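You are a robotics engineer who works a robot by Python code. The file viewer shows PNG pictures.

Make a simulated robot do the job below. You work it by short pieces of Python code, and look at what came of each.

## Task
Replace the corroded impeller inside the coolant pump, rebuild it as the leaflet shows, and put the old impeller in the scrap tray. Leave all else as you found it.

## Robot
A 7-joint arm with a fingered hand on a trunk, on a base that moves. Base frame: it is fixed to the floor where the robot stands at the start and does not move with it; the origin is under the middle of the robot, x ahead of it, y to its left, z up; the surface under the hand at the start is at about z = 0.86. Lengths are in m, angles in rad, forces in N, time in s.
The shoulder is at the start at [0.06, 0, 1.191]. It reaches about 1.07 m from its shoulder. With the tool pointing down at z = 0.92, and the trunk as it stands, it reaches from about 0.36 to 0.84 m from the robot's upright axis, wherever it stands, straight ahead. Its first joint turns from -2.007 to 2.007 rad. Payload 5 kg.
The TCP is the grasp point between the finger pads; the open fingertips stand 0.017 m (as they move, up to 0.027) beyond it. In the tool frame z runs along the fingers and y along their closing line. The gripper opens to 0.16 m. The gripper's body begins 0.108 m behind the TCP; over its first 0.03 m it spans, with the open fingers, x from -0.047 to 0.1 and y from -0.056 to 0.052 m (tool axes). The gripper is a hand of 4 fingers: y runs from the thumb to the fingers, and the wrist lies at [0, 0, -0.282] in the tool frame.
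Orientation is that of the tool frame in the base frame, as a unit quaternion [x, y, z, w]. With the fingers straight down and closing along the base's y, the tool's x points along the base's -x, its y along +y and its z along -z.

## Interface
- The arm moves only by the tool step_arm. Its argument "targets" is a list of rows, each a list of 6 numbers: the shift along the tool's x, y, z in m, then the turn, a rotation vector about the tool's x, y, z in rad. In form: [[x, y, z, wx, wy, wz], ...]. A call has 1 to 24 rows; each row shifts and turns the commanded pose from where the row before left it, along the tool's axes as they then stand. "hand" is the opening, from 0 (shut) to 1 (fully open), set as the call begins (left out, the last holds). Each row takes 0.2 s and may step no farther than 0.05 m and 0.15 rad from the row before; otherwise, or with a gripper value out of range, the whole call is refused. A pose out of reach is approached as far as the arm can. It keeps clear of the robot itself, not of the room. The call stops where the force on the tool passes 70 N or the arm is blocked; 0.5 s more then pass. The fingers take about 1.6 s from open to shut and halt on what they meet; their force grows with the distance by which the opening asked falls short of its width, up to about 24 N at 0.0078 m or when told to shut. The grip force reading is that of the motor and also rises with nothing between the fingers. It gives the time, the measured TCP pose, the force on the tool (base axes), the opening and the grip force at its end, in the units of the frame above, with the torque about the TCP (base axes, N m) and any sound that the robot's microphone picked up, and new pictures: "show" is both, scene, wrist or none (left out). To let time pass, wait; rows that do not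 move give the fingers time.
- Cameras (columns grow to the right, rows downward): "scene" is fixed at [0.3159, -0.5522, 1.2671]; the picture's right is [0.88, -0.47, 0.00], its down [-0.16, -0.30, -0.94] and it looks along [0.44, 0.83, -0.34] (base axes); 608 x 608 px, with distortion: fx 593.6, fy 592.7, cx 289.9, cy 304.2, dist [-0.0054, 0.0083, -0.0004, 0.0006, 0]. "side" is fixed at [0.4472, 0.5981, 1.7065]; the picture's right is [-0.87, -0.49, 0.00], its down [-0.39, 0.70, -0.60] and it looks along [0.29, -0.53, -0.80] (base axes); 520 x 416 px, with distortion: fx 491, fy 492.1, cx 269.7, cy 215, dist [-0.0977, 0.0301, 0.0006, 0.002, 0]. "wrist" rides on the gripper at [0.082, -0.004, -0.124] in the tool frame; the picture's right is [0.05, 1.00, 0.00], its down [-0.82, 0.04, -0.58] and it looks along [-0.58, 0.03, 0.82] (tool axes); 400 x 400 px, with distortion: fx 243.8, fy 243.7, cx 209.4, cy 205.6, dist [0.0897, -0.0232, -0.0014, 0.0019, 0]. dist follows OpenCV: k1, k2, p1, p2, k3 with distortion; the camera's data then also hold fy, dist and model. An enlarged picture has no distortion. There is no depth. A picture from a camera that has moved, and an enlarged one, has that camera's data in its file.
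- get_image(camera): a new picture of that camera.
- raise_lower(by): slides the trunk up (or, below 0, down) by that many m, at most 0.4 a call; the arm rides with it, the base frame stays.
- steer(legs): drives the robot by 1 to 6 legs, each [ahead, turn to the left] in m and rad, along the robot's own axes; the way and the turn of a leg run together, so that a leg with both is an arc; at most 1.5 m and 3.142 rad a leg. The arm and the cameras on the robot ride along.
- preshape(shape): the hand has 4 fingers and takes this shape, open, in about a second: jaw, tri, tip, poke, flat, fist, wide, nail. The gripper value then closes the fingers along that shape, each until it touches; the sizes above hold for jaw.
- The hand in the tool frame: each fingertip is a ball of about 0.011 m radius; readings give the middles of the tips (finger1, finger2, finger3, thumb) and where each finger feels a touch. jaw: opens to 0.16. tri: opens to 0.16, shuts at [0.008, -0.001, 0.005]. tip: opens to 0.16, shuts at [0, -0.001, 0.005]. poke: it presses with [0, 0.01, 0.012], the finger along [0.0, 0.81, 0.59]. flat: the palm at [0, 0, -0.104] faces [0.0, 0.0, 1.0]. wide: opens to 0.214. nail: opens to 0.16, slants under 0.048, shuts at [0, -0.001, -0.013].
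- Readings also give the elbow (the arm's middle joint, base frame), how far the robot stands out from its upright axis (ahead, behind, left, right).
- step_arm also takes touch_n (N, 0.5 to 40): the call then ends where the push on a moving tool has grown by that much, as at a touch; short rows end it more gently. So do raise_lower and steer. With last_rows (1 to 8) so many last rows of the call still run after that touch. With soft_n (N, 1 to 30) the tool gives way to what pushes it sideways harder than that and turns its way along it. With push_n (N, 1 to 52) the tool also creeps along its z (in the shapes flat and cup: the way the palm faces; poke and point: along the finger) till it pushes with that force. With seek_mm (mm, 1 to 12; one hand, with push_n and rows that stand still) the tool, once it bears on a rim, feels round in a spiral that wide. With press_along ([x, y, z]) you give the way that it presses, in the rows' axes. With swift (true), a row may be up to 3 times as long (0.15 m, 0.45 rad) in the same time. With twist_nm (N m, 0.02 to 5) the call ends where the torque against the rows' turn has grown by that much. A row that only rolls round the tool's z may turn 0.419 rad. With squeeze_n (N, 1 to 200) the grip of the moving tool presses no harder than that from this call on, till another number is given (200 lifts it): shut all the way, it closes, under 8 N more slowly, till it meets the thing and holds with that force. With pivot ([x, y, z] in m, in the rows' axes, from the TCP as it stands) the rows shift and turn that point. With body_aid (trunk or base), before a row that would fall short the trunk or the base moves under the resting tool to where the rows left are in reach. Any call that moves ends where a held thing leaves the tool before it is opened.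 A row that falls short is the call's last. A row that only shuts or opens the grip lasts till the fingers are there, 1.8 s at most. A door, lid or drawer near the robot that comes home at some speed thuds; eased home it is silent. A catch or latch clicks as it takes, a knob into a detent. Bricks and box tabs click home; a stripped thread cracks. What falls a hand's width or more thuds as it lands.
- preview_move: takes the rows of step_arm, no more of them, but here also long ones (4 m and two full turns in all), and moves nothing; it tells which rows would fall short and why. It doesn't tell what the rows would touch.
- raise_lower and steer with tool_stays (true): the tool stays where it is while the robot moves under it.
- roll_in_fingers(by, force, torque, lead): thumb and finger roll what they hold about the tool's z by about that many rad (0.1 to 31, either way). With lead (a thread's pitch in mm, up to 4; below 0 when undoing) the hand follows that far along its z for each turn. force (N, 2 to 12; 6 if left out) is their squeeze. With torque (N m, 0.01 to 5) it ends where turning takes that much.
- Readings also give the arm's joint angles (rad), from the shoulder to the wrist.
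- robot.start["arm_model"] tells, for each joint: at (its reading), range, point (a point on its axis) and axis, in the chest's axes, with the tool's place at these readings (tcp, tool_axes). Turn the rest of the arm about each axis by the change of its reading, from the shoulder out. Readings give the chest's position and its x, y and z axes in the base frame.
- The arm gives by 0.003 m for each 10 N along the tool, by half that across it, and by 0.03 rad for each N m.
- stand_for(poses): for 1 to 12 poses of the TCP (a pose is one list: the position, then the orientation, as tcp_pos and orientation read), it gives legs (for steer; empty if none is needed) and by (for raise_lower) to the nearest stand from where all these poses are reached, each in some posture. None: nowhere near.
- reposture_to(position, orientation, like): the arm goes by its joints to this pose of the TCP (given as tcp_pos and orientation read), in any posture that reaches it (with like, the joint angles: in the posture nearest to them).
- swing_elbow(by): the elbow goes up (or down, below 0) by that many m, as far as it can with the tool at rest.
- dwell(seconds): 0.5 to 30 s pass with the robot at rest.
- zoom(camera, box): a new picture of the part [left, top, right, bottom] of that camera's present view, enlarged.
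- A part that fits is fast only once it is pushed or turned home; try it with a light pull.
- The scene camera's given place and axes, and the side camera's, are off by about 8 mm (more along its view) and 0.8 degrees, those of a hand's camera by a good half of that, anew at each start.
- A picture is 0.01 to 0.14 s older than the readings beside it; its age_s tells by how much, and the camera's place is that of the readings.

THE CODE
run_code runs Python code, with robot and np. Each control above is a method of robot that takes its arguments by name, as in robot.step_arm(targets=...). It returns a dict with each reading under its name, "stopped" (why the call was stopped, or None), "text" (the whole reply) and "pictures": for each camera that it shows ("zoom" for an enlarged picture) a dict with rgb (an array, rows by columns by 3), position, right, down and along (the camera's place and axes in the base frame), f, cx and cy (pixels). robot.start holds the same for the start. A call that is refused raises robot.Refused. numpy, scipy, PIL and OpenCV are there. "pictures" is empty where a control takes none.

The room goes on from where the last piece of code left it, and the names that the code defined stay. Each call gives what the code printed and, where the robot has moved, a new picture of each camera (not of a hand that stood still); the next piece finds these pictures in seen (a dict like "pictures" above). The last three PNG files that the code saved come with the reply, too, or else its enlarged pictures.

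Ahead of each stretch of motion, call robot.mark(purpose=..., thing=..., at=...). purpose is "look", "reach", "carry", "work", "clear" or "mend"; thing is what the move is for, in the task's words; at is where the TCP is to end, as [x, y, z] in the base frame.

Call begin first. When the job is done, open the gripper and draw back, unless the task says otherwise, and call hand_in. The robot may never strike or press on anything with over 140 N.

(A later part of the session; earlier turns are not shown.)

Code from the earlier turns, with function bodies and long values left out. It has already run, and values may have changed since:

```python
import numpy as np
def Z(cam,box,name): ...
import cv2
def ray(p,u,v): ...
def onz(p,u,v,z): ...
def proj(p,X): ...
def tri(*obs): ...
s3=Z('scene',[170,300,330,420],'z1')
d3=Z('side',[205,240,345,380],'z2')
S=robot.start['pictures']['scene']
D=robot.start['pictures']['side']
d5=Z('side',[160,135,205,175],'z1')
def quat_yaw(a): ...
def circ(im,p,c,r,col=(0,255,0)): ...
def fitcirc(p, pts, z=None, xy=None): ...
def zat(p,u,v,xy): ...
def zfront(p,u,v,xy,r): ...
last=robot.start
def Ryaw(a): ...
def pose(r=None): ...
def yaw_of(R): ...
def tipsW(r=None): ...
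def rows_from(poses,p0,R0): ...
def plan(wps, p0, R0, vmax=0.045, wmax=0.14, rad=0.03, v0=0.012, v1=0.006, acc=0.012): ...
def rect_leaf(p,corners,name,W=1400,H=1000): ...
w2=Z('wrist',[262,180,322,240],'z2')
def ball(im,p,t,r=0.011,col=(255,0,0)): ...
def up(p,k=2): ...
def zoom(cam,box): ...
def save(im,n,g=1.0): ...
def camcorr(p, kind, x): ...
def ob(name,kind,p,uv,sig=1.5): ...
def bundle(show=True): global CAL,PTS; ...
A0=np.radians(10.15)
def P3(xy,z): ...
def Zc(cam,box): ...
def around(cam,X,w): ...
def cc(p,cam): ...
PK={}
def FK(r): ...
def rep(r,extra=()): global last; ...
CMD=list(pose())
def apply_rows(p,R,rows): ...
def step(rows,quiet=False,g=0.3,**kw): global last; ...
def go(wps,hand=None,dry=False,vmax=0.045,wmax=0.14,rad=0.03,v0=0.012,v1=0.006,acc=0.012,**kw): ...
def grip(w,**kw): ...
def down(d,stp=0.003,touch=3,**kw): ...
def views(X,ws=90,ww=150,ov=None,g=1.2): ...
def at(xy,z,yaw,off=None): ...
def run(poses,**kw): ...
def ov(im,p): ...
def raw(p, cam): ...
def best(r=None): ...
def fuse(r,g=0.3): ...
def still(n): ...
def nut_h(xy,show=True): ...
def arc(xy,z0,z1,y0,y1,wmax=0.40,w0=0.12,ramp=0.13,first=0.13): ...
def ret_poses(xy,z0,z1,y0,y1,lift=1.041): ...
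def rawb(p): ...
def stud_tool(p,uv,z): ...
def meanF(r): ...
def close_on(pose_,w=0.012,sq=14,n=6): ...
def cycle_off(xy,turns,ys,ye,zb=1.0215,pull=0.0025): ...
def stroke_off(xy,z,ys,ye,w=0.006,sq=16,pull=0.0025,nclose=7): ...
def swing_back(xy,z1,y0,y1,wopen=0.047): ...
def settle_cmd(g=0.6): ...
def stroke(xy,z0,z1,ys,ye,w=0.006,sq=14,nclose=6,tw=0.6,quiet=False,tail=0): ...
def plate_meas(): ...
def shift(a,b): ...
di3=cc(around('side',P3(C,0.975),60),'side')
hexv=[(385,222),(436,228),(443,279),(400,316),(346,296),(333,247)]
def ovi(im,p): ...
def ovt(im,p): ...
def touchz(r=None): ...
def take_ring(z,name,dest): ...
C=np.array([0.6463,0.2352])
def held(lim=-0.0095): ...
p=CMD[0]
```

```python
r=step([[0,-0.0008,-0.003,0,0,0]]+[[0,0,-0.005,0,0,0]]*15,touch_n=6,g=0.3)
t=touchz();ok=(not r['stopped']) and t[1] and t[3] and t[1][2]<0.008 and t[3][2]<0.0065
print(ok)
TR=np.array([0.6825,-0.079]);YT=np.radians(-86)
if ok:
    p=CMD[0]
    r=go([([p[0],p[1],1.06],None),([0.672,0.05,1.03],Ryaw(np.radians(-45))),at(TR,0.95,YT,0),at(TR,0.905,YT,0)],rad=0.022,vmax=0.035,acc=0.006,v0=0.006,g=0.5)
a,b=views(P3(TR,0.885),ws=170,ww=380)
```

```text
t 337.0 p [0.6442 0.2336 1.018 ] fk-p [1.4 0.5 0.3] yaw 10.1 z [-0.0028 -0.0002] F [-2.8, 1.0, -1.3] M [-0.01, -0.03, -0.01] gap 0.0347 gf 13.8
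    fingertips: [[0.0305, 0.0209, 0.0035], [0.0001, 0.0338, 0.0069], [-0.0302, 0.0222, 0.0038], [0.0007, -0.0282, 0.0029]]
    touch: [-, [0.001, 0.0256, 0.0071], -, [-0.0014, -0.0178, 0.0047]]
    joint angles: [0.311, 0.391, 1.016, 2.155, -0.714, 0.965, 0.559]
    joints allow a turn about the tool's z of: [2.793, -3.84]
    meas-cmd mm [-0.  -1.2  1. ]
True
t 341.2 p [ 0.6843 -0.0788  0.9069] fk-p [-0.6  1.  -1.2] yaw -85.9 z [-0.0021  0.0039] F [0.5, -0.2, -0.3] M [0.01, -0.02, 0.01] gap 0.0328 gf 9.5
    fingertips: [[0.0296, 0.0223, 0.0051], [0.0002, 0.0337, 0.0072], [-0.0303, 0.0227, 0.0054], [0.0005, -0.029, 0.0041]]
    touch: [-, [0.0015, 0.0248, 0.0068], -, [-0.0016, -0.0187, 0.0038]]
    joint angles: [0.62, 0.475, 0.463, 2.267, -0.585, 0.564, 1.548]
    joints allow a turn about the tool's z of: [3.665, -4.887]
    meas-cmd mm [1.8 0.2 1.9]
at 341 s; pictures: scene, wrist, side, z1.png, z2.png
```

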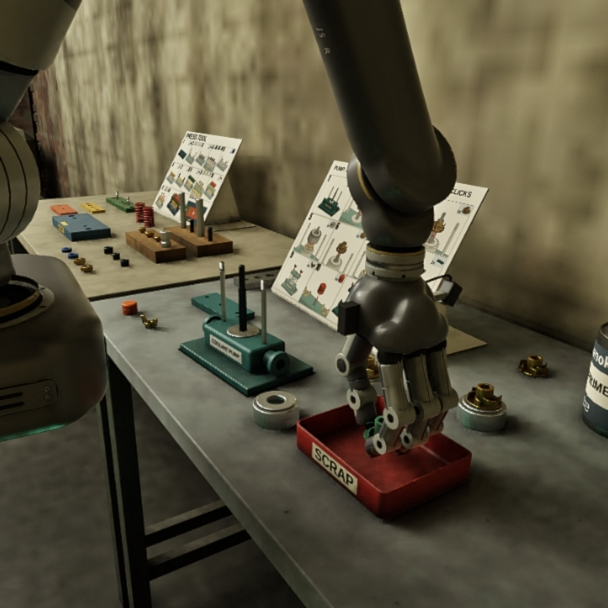

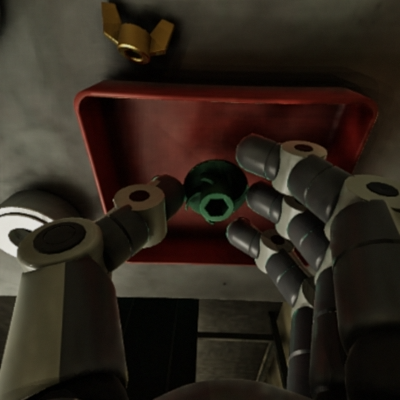

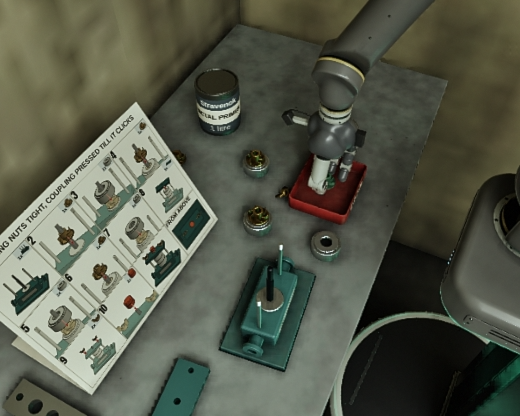

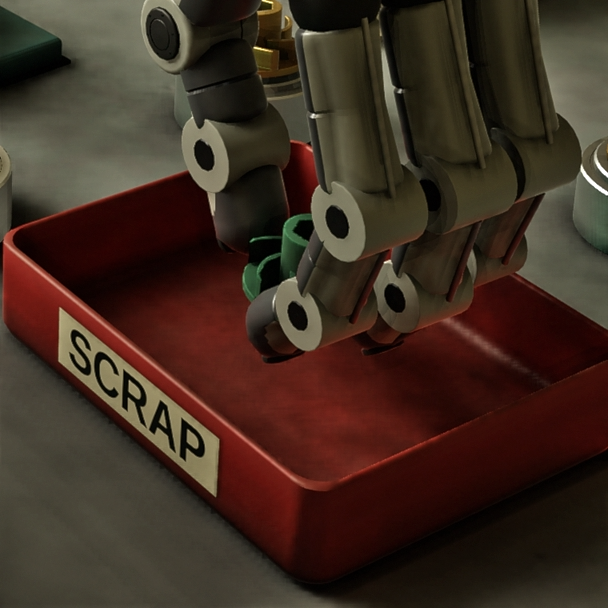

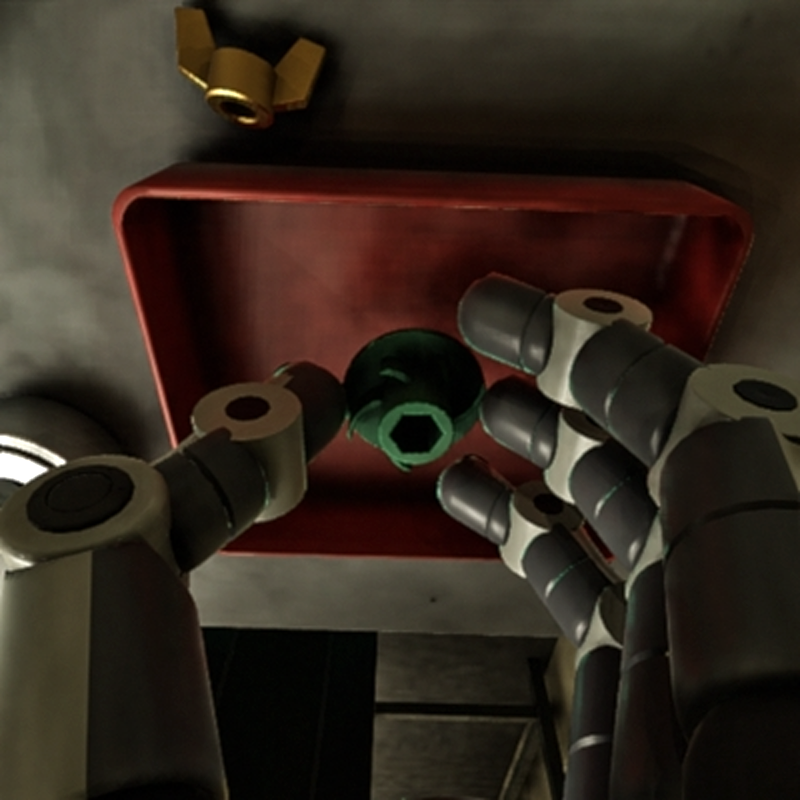

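```python
r=step([[0,0,0.005,0,0,0]]*3+[[0,0,0.002,0,0,0]]*7,touch_n=2.5)
robot.mark(purpose='clear',thing='corroded impeller',at=[0.68,-0.08,0.97])
r=step([[0,0,-0.0005,0,0,0]]+still(3),hand=0.052/0.16,g=0.3)
p=CMD[0]
r=go([([p[0],p[1],0.96],None),([0.78,-0.055,1.02],Ryaw(np.radians(-68)))],rad=0.03,v1=0.015,quiet=True,g=0.2)
sS=cc(around('scene',[1.0263,0.001,0.875],50),'scene');dS=cc(around('side',[1.0263,0.001,0.875],40),'side')
save(sS['rgb'],'z1',1.8);save(cv2.resize(dS['rgb'],None,fx=1.5,fy=1.5,interpolation=cv2.INTER_CUBIC),'z2',1.8)
w2c=up(cc(w2,'wrist'));save(w2c['rgb'][300:600,280:580].repeat(3,0).repeat(3,1),'z3',1.8)
```

```text
t 343.3 p [ 0.6831 -0.0802  0.884 ] fk-p [ 1.4  2.3 -0.3] yaw -85.9 z [-0.0001  0.004 ] F [-0.1, 0.7, 0.0] M [-0.07, 0.02, 0.02] gap 0.0336 gf 8.2
    fingertips: [[0.0301, 0.0232, 0.0052], [0.0002, 0.0337, 0.0072], [-0.0298, 0.0241, 0.0052], [0.0005, -0.029, 0.0041]]
    touch: [-, [0.002, 0.0263, 0.0083], -, [-0.001, -0.0185, 0.0036]]
    joint angles: [0.572, 0.525, 0.41, 2.264, -0.613, 0.504, 1.602]
    joints allow a turn about the tool's z of: [3.491, -5.061]
    stopped in row 8: the force on the tool changed by as much as was asked; the commanded pose now lies on the row's line, as far along as the tool got
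    meas-cmd mm [ 0.  -1.6  0. ]
t 345.0 p [ 0.6847 -0.0789  0.8835] fk-p [-0.9  0.3  0.7] yaw -85.9 z [-0.0001  0.004 ] F [-0.2, 0.1, -0.2] M [-0.01, -0.02, 0.02] gap 0.0512 gf 0.1
    mean force: [-0.29, 0.18, -0.34]
    fingertips: [[0.0307, 0.036, 0.0063], [-0.0002, 0.0371, 0.0072], [-0.0295, 0.0368, 0.0065], [-0.0003, -0.0391, 0.005]]
    joint angles: [0.576, 0.524, 0.412, 2.264, -0.611, 0.508, 1.599]
    joints allow a turn about the tool's z of: [3.491, -5.061]
    meas-cmd mm [ 1.5 -0.2 -0.9]
at 347 s; pictures: scene, wrist, side, z1.png, z2.png, z3.png
```

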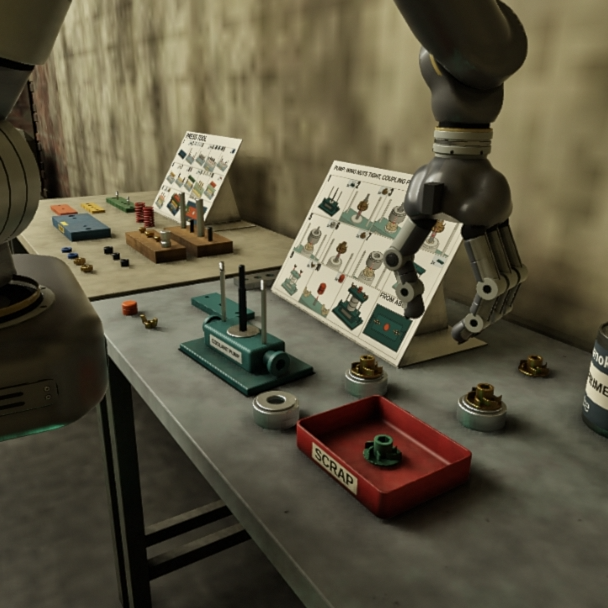

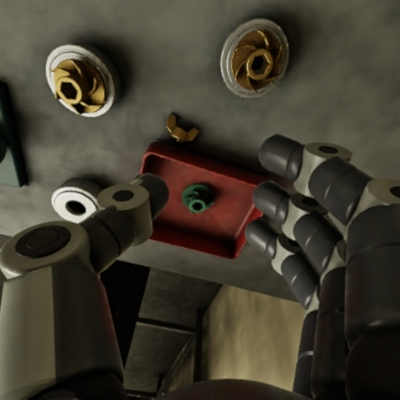

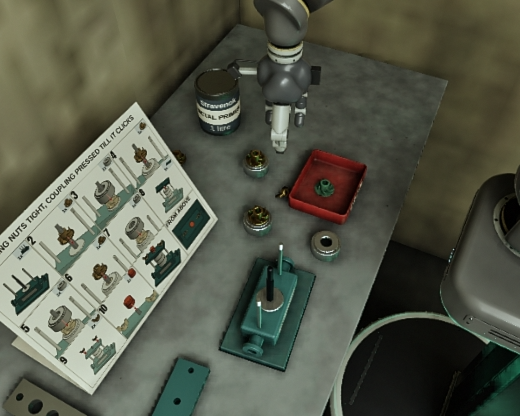

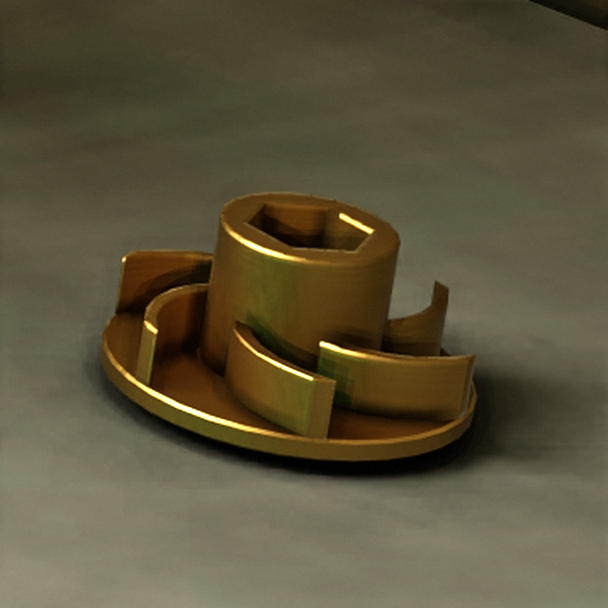

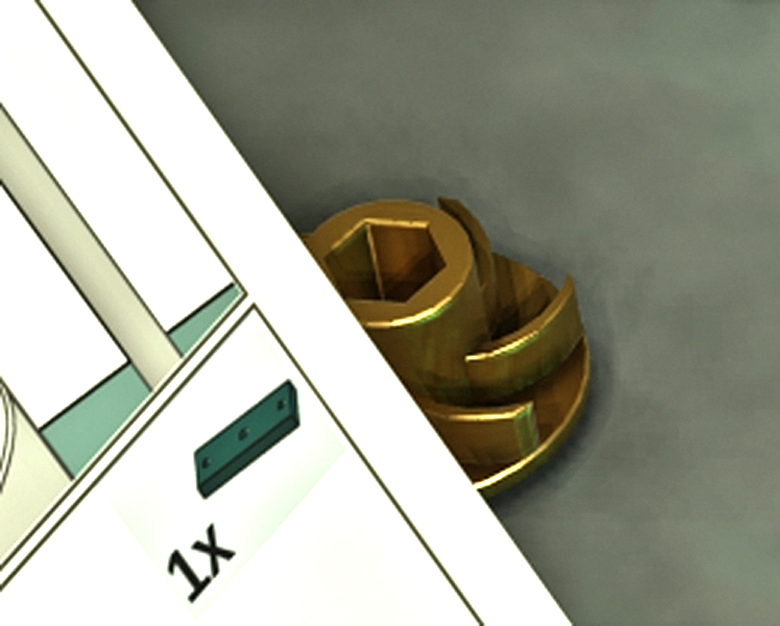

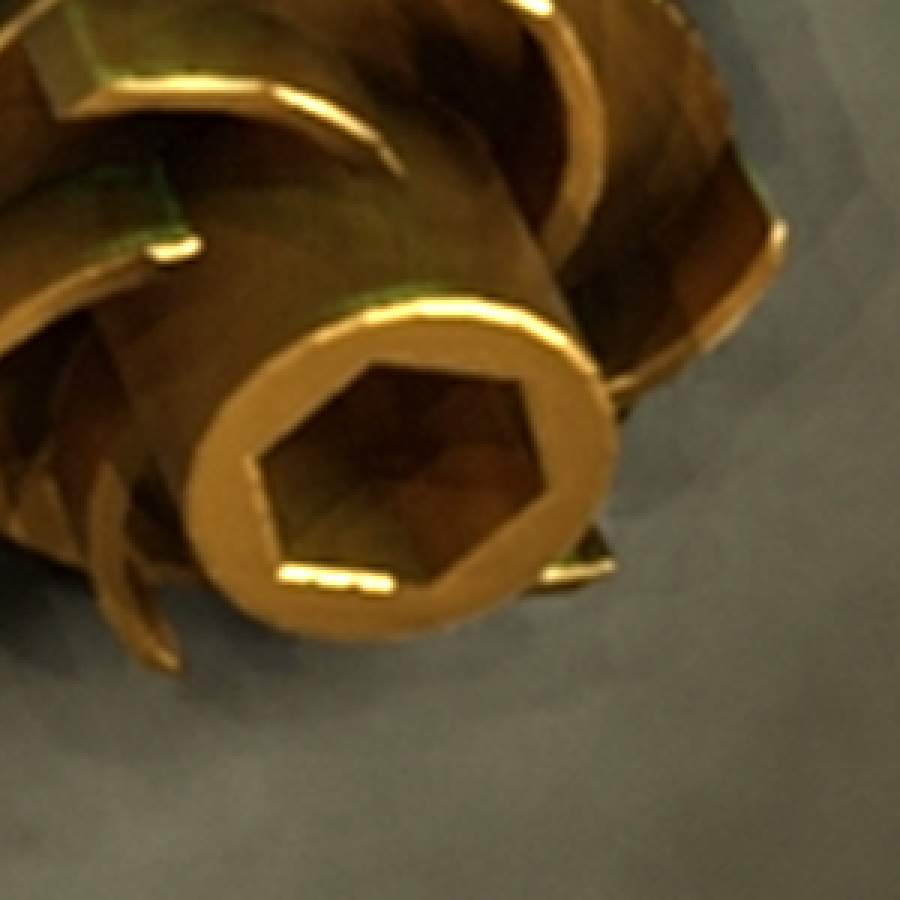

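```python
def hexfit(p,pts,z):
    P=np.array([onz(p,u,v,z)[:2] for u,v in pts]);c=P.mean(0) if len(P)==6 else fitcirc(p,pts,z)[0]
    q=(P-c)@np.array([1,1j]);a=np.angle((q**6/abs(q)**6).mean())/6
    return c,np.degrees(a)%60,abs(q).mean()
print(hexfit(w2c,[(280+u/3,300+v/3) for u,v in [(372,360),(525,378),(549,487),(432,588),(279,575),(252,457)]],0.883))
print(hexfit(sS,[(266,203),(334,208),(374,231),(356,252),(291,248),(246,223)],0.8845))
print(hexfit(dS,[(u/1.5,v/1.5) for u,v in [(368,220),(430,223),(446,265),(405,303),(343,298),(326,258)]],0.8845))
print('imp3 before',hexfit(di3,[(u/1.5,v/1.5) for u,v in hexv],0.9853))
wv=cc(up(robot.get_image(camera='wrist')['pictures']['wrist'],1),'wrist')
SP=np.array([1.0263,0.0012])
for y in (-40,-25,-55):
    print(y,robot.preview_move(targets=rows_from([at(SP,0.95,np.radians(y),0),at(SP,0.861,np.radians(y),0)],*CMD))['text'])
wN=cc(up(zoom('wrist',[145,90,225,170])),'wrist');save(wN['rgb'],'z1',1.6);wN['position']=wN['position']+best()-np.array(last['tcp_pos'])
```

```text
(array([1.0283, 0.0021]), np.float64(24.77873432073886), np.float64(0.007693134024864064))
(array([1.0272, 0.0014]), np.float64(23.568627987590233), np.float64(0.007732279682727515))
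(array([1.0263, 0.0012]), np.float64(23.499736388658977), np.float64(0.007546871202841143))
imp3 before (array([0.647 , 0.2345]), np.float64(9.111664593318151), np.float64(0.007361471701082779))
-40 every row is in reach
fingertips at the last pose, as now bent (base frame): [[1.073, 0.001, 0.856], [1.055, -0.023, 0.855], [1.035, -0.045, 0.856], [0.997, 0.026, 0.857]]
-25 every row is in reach
fingertips at the last pose, as now bent (base frame): [[1.072, 0.013, 0.856], [1.06, -0.015, 0.855], [1.047, -0.042, 0.856], [0.991, 0.017, 0.857]]
-55 every row is in reach
fingertips at the last pose, as now bent (base frame): [[1.072, -0.012, 0.856], [1.048, -0.03, 0.855], [1.023, -0.046, 0.856], [1.004, 0.033, 0.857]]
at 347 s; pictures: scene, wrist, side, z1.png
```

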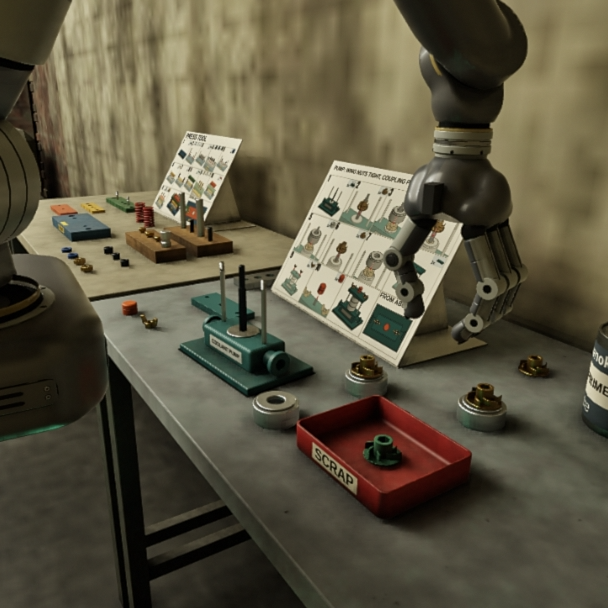

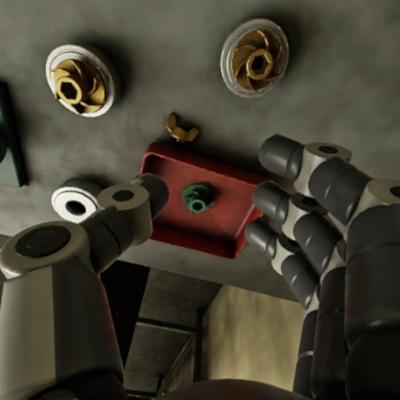

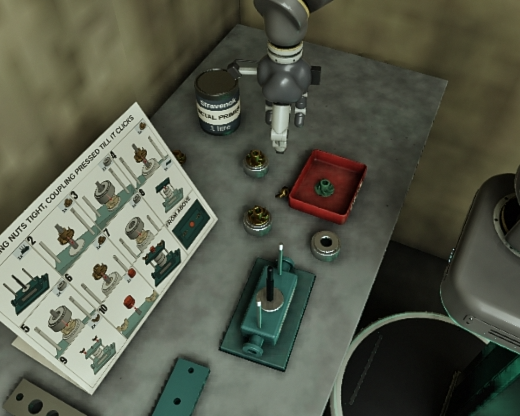

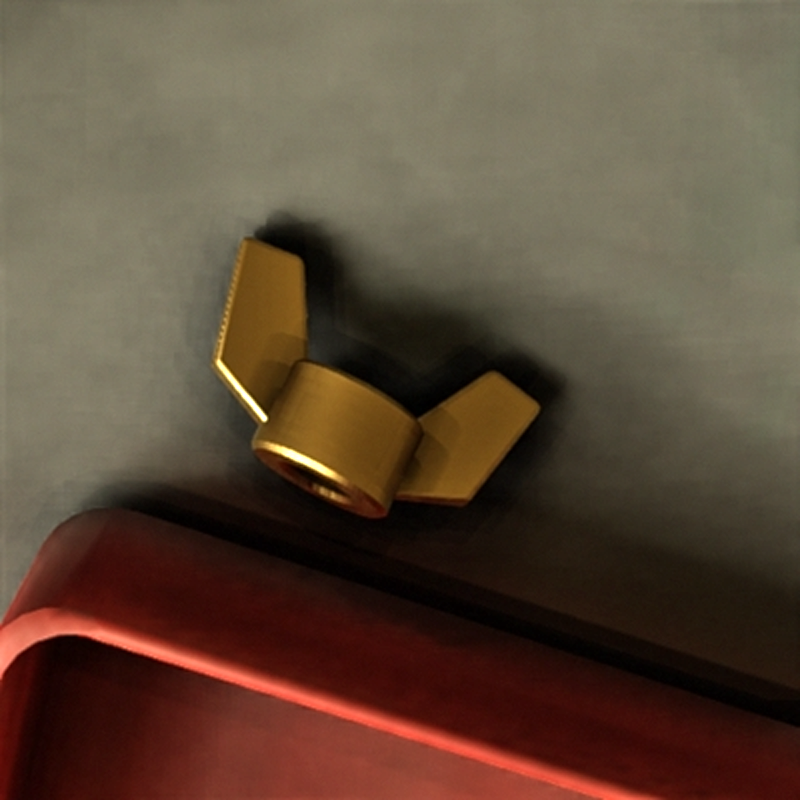

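```python
YSP=np.radians(-36.3);SP=np.array([1.0265,0.0015])
robot.mark(purpose='reach',thing='new impeller',at=[*map(float,SP),0.861])
rep(robot.preshape(shape='nail'))
r=go([([0.975,-0.03,1.03],Ryaw(YSP)),at(SP,0.985,YSP,0),at(SP,0.89,YSP,0)],hand=0.048/0.16,rad=0.03,vmax=0.028,g=0.5)
print(best())
def ovs(im,p):
    circ(im,p,[*SP,0.8715],0.022);circ(im,p,[*SP,0.882],0.0106)
    for t in tipsW(): ball(im,p,t)
a,b=views(P3(SP,0.885),ws=90,ww=170,ov=ovs,g=1.5)
```

```text
t 347.6 p [ 0.7802 -0.0565  1.0175] fk-p [0.2 1.  0.2] yaw -68.2 z [ 0.0008 -0.0039] F [-0.2, 0.0, 0.2] M [0.01, -0.01, 0.02] gap 0.1594 gf 0.0
    fingertips: [[0.0304, 0.1179, -0.009], [0.0006, 0.0896, 0.007], [-0.0305, 0.1179, -0.0098], [-0.0001, -0.088, 0.0066]]
    joint angles: [0.625, 0.435, 0.613, 1.946, -0.599, 1.002, 1.087]
t 350.9 p [1.0243 0.0016 0.8891] fk-p [ 0.5 -1.  -1.2] yaw -36.5 z [-0.0045 -0.    ] F [-0.4, 0.1, 0.3] M [-0.01, 0.0, -0.02] gap 0.0486 gf 0.0
    fingertips: [[0.0299, 0.1259, -0.015], [-0.0012, 0.0341, -0.0118], [-0.0298, 0.1237, -0.0137], [-0.0002, -0.037, -0.0134]]
    joint angles: [0.229, 1.203, 0.546, 0.904, -0.944, 1.368, 0.483]
    joints allow a turn about the tool's z of: [3.142, -3.491]
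    meas-cmd mm [-2.2  0.1 -0.9]
[1.0243 0.0011 0.8883]
at 351 s; pictures: scene, wrist, side, z1.png, z2.png
```

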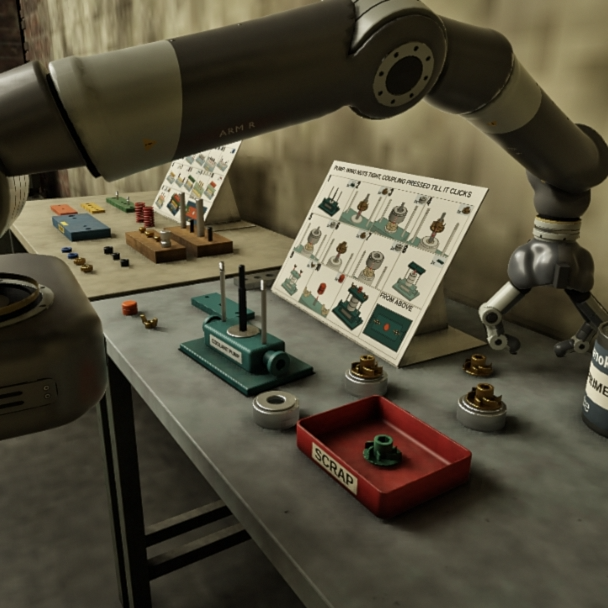

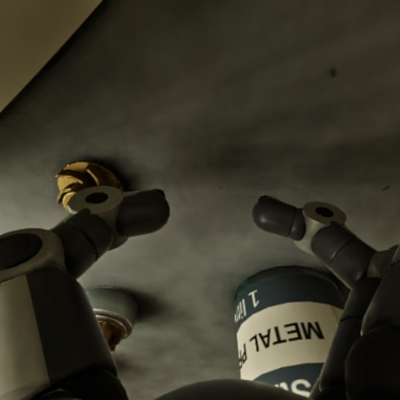

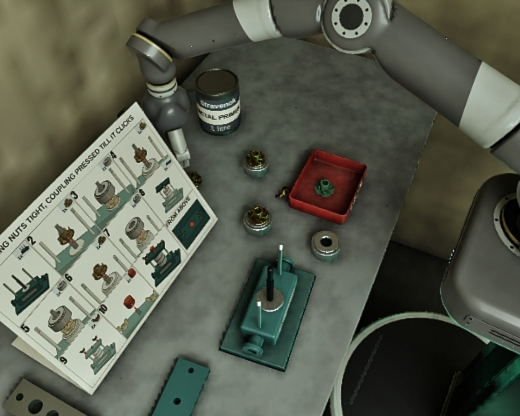

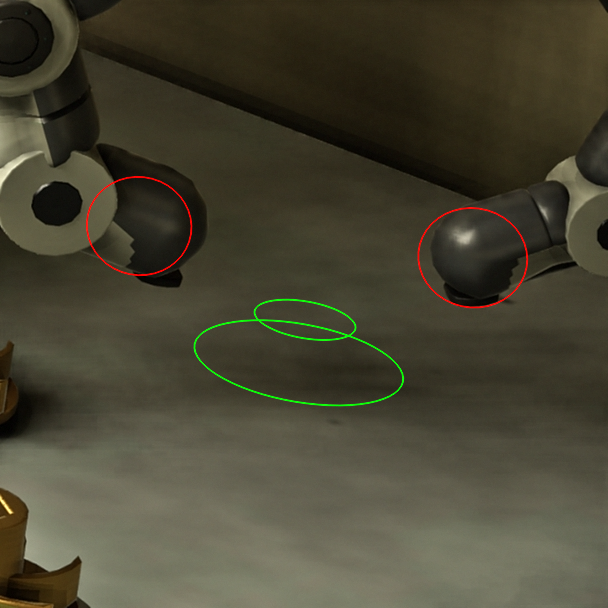

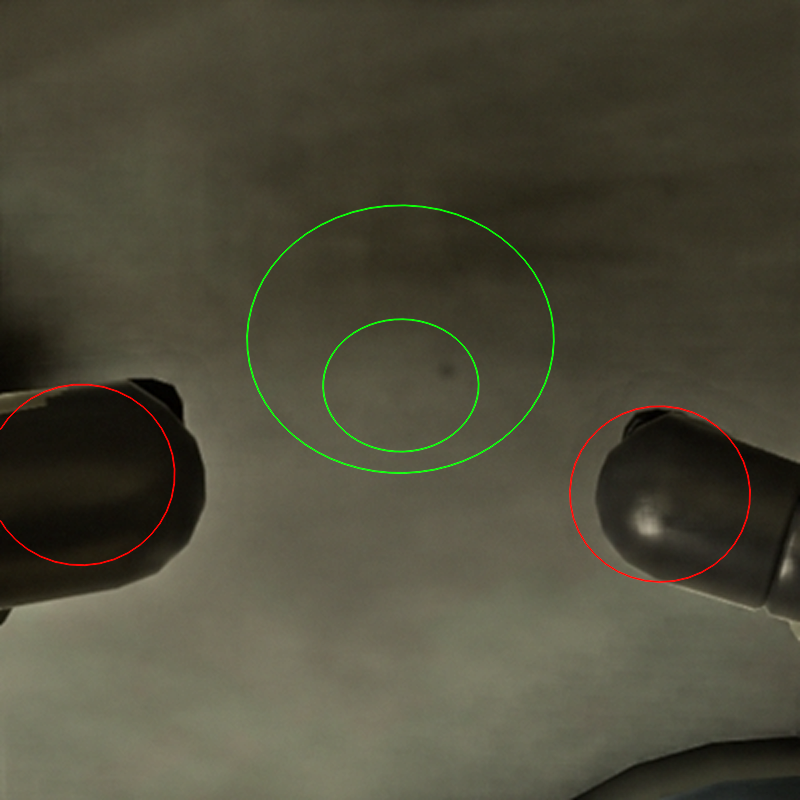

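```python
X0=onz(cc(S,'scene'),479,358,0.8845);print(X0)
sS=cc(around('scene',[X0[0],X0[1],0.875],50),'scene');dS=cc(around('side',[X0[0],X0[1],0.875],45),'side')
save(sS['rgb'],'z1',1.8);save(cv2.resize(dS['rgb'],None,fx=1.5,fy=1.5,interpolation=cv2.INTER_CUBIC),'z2',1.8)
wS=cc(up(zoom('wrist',[40,140,140,240])),'wrist');save(wS['rgb'],'z3',1.8)
print(last['text'])
```

```text
[0.9493 0.0395 0.8845]
clock: 350.9
tcp_pos: [1.0243, 0.0016, 0.8891]
orientation: [0.893, 0.45, -0.002, -0.001]
ft_force: [-0.4, 0.1, 0.3]
moment: [-0.01, 0.0, -0.02]
finger_gap: 0.0486
finger_force: 0.0
shape: nail
fingertips: [[0.0299, 0.1259, -0.015], [-0.0012, 0.0341, -0.0118], [-0.0298, 0.1237, -0.0137], [-0.0002, -0.037, -0.0134]]
joint angles: [0.229, 1.203, 0.546, 0.904, -0.944, 1.368, 0.483]
elbow: [0.6583, -0.0642, 1.3012]
joints allow a turn about the tool's z of: [3.142, -3.491]
trunk travel left (down, up): [-0.799, 0.191]
robot x, y, heading: [0.2268, 0.0037, 0.0]
stands out: [0.932, 0.302, 0.345, 0.345]
chest position: [0.23, -0.0009, 1.1903]
chest axes: [[1.0, 0.0001, -0.0001], [-0.0001, 1.0, -0.0002], [0.0001, 0.0002, 1.0]]
at 351 s; pictures: z1.png, z2.png, z3.png
```

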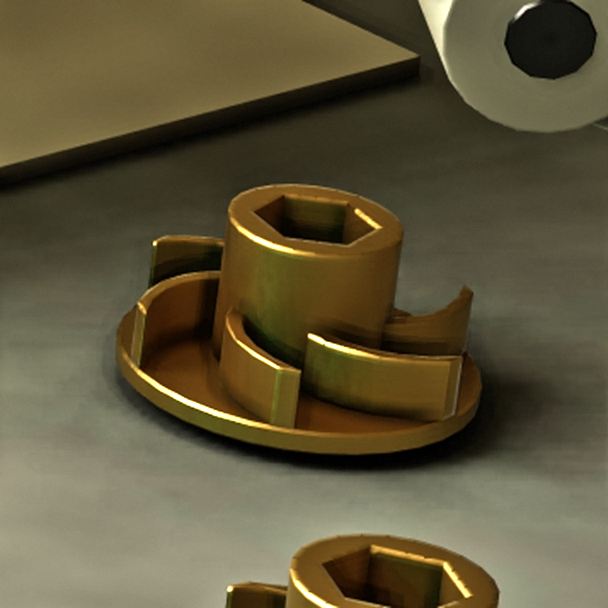

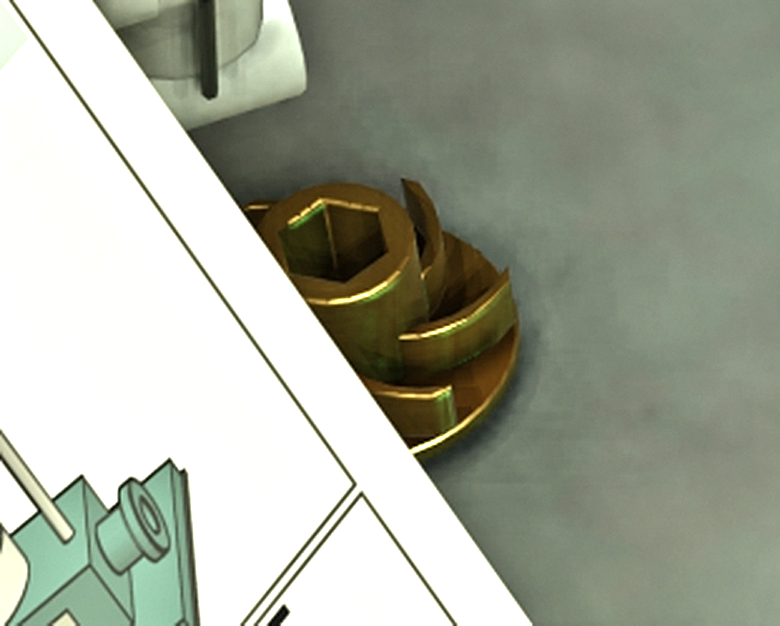

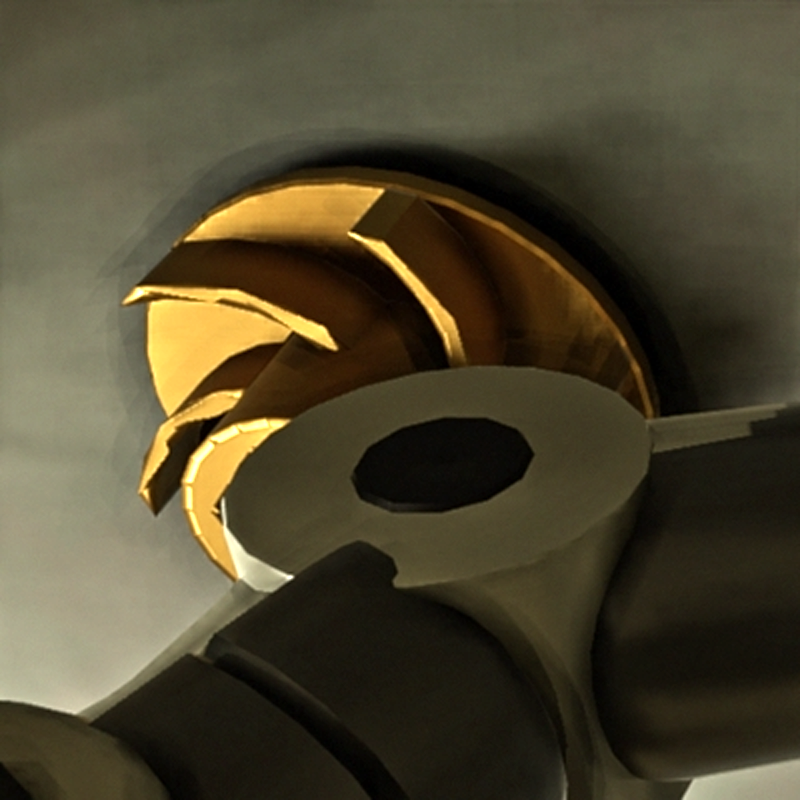

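```python
print(hexfit(sS,[(284,195),(349,201),(381,226),(347,244),(284,238),(253,212)],0.8845))
print(hexfit(dS,[(u/1.5,v/1.5) for u,v in [(325,200),(379,209),(387,252),(343,283),(289,272),(279,231)]],0.8845))
print(tri((sS,316,219),(dS,334/1.5,241/1.5)))
Sc=cc(S,'scene');Dc=cc(D,'side')
print('leaf',onz(Sc,398,366,0.862),onz(Sc,487,343,0.864),tri((Sc,489,188),(Dc,136,102)))
lf=cc(zoom('scene',[390,170,560,380]),'scene');save(lf['rgb'],'z1',1.5)
```

```text
(array([0.952 , 0.0421]), np.float64(16.77510712089206), np.float64(0.00769108140115726))
(array([0.9565, 0.0389]), np.float64(14.436956467157799), np.float64(0.007497293419704623))
(array([0.9533, 0.0414, 0.8859]), [0.0021, 0.0021])
leaf [0.8527 0.1093 0.862 ] [1.0396 0.1099 0.864 ] (array([0.9959, 0.1061, 1.1269]), [0.0009, 0.0009])
at 351 s; pictures: z1.png
```

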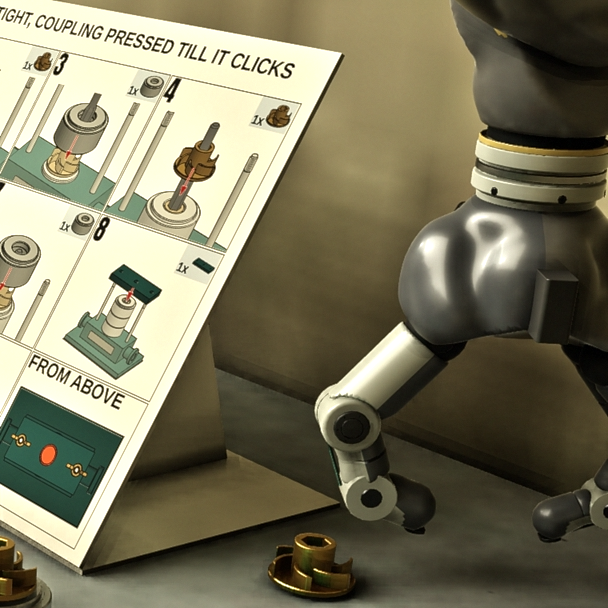

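```python
sS2=cc(around('scene',[X0[0],X0[1],0.875],50),'scene');dS2=cc(around('side',[X0[0],X0[1],0.875],45),'side')
wS2=cc(up(zoom('wrist',[40,140,140,240])),'wrist')
print(shift(sS['rgb'],sS2['rgb']),shift(dS['rgb'],dS2['rgb']),shift(wS['rgb'],wS2['rgb']))
print({k:v for k,v in dS.items() if k!='rgb'});print({k:v for k,v in dS2.items() if k!='rgb'})
for nm,p in (('z1',sS2),('z2',up(dS2,1.5)),('z3',wS2)):
    im=p['rgb'].copy()
    for xy,col in (((0.952,0.0421),(0,255,0)),((0.9565,0.0389),(255,0,0))):
        zz=0.8845 if nm!='z3' else 0.882
        circ(im,p,[*xy,zz],0.0106,col);circ(im,p,[*xy,zz-0.019],0.022,col)
    save(im,nm,1.6)
```

```text
[0.5 0.5] [-0.   -0.01] [ 0.01 -0.  ]
{'position': array([0.4494, 0.594 , 1.7007]), 'right': array([-0.8745, -0.4851,  0.0016]), 'down': array([-0.3874,  0.6963, -0.6043]), 'along': array([ 0.2921, -0.5291, -0.7967]), 'f': 5607.5, 'cx': 1123.2, 'cy': 621.1, 'age_s': 0.123}
{'position': array([0.4494, 0.594 , 1.7007]), 'right': array([-0.8745, -0.4851,  0.0016]), 'down': array([-0.3874,  0.6963, -0.6043]), 'along': array([ 0.2921, -0.5291, -0.7967]), 'f': 5607.5, 'cx': 1123.2, 'cy': 621.1, 'age_s': 0.123}
at 351 s; pictures: z1.png, z2.png, z3.png
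```

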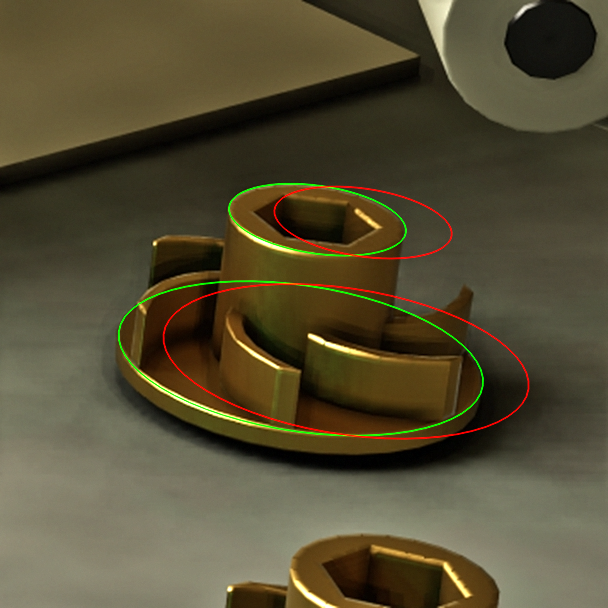

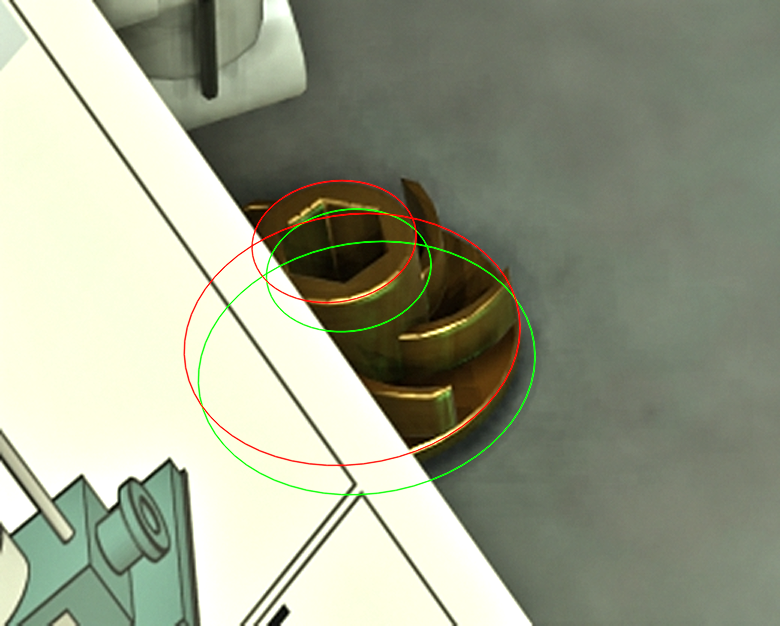

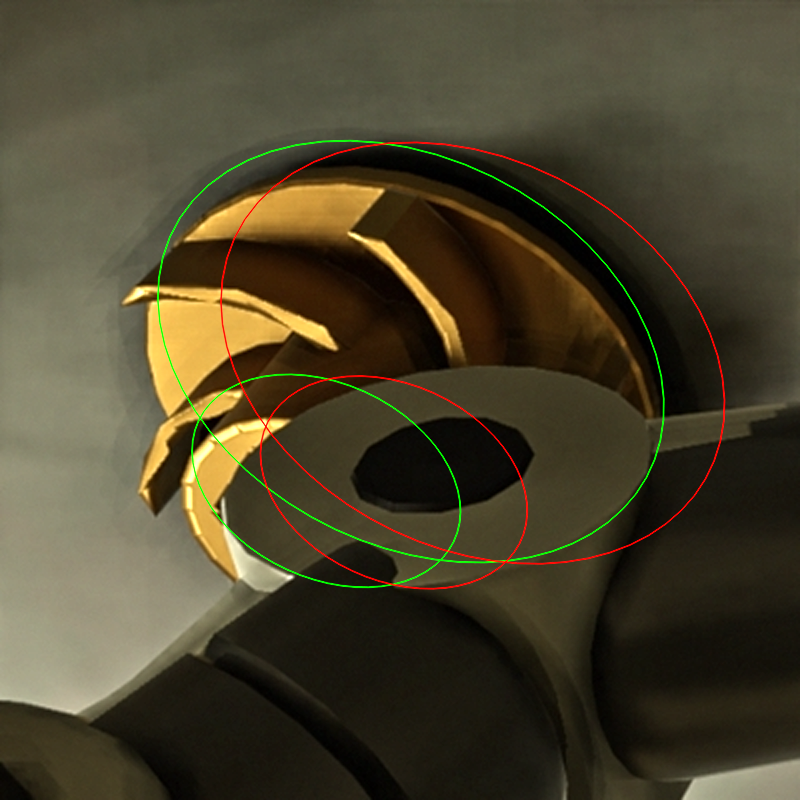

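```python
n5=zoom('side',[160,135,205,175]);n3=zoom('side',[205,240,345,380]);ns=zoom('scene',[170,300,330,420]);nl=zoom('scene',[270,160,500,380])
save(np.hstack([d5['rgb'],n5['rgb']]),'z1',1.3);save(np.hstack([d3['rgb'],n3['rgb']]),'z2',1.3);save(np.hstack([s3['rgb'],ns['rgb']]),'z3',1.3)
print({k:v for k,v in n5.items() if k!='rgb'})
Sn=robot.get_image(camera='scene')['pictures']['scene'];Dn=robot.get_image(camera='side')['pictures']['side']
print(Sn['position'],Dn['position'],Dn['along'])
print(proj(cc(Dn,'side'),[0.949,0.040,0.886]),proj(cc(Dn,'side'),[0.9565,0.0389,0.8845]))
```

```text
{'position': array([0.4472, 0.5981, 1.7065]), 'right': array([-0.8733, -0.4872,  0.    ]), 'down': array([-0.3881,  0.6956, -0.6046]), 'along': array([ 0.2946, -0.528 , -0.7965]), 'f': 5056.3, 'cx': 1164.6, 'cy': 829.0, 'age_s': 0.123}
[ 0.3159 -0.5522  1.2671] [0.4472 0.5981 1.7065] [ 0.2946 -0.528  -0.7965]
[193.554  175.8224] [191.1492 174.7325]
at 351 s; pictures: z1.png, z2.png, z3.png
```

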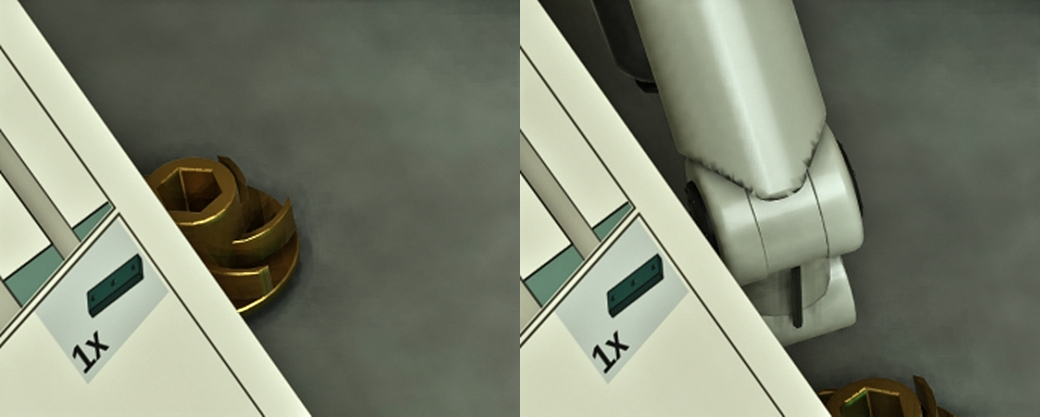

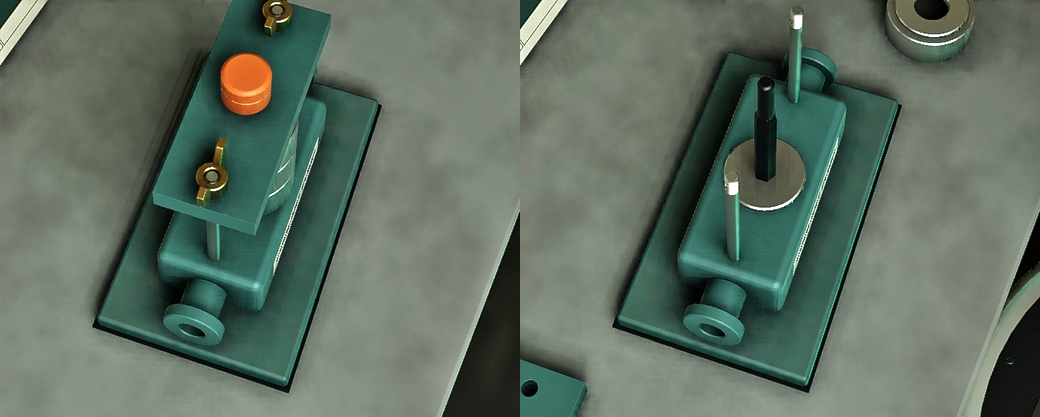

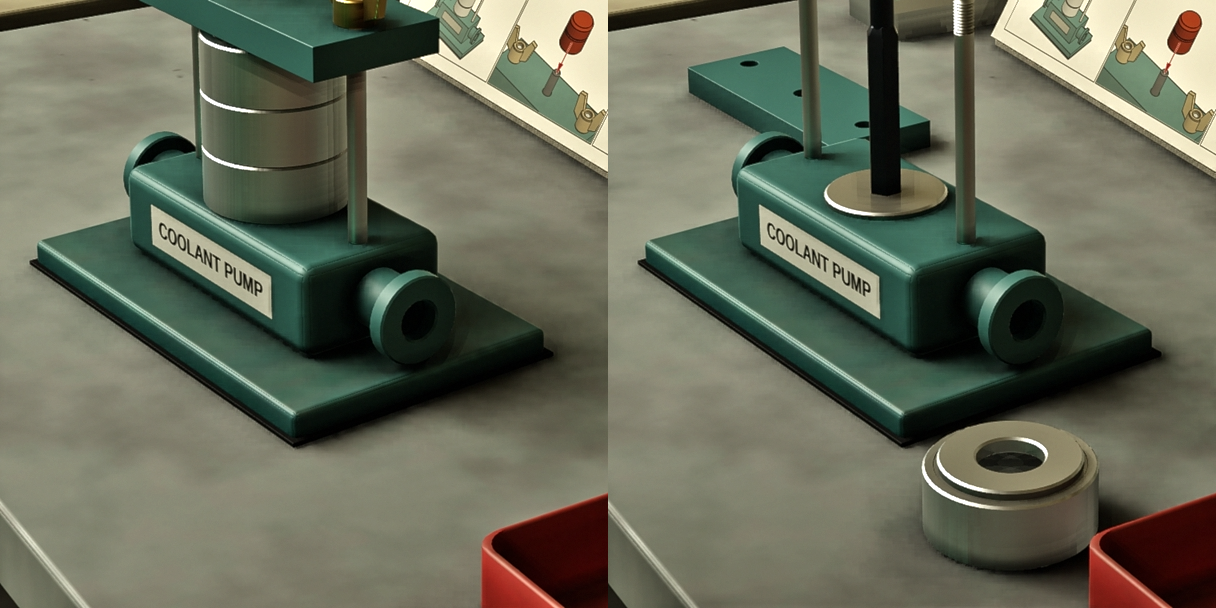

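```python
print(CMD)
ps=robot.get_image(camera='scene'); pd=robot.get_image(camera='side'); pw=robot.get_image(camera='wrist')
print(ps['text'])
from PIL import Image
Image.fromarray(ps['pictures']['scene']['rgb']).save('a1.png')
Image.fromarray(pd['pictures']['side']['rgb']).resize((1040,832)).save('a2.png')
Image.fromarray(pw['pictures']['wrist']['rgb']).resize((800,800)).save('a3.png')
```

```text
[array([1.0254, 0.0013, 0.8892]), Rotation.from_matrix(array([[ 0.5935,  0.8048, -0.0022],
                            [ 0.8048, -0.5935, -0.    ],
                            [-0.0013, -0.0018, -1.    ]]))]
taken
at 351 s; pictures: a1.png, a2.png, a3.png
```

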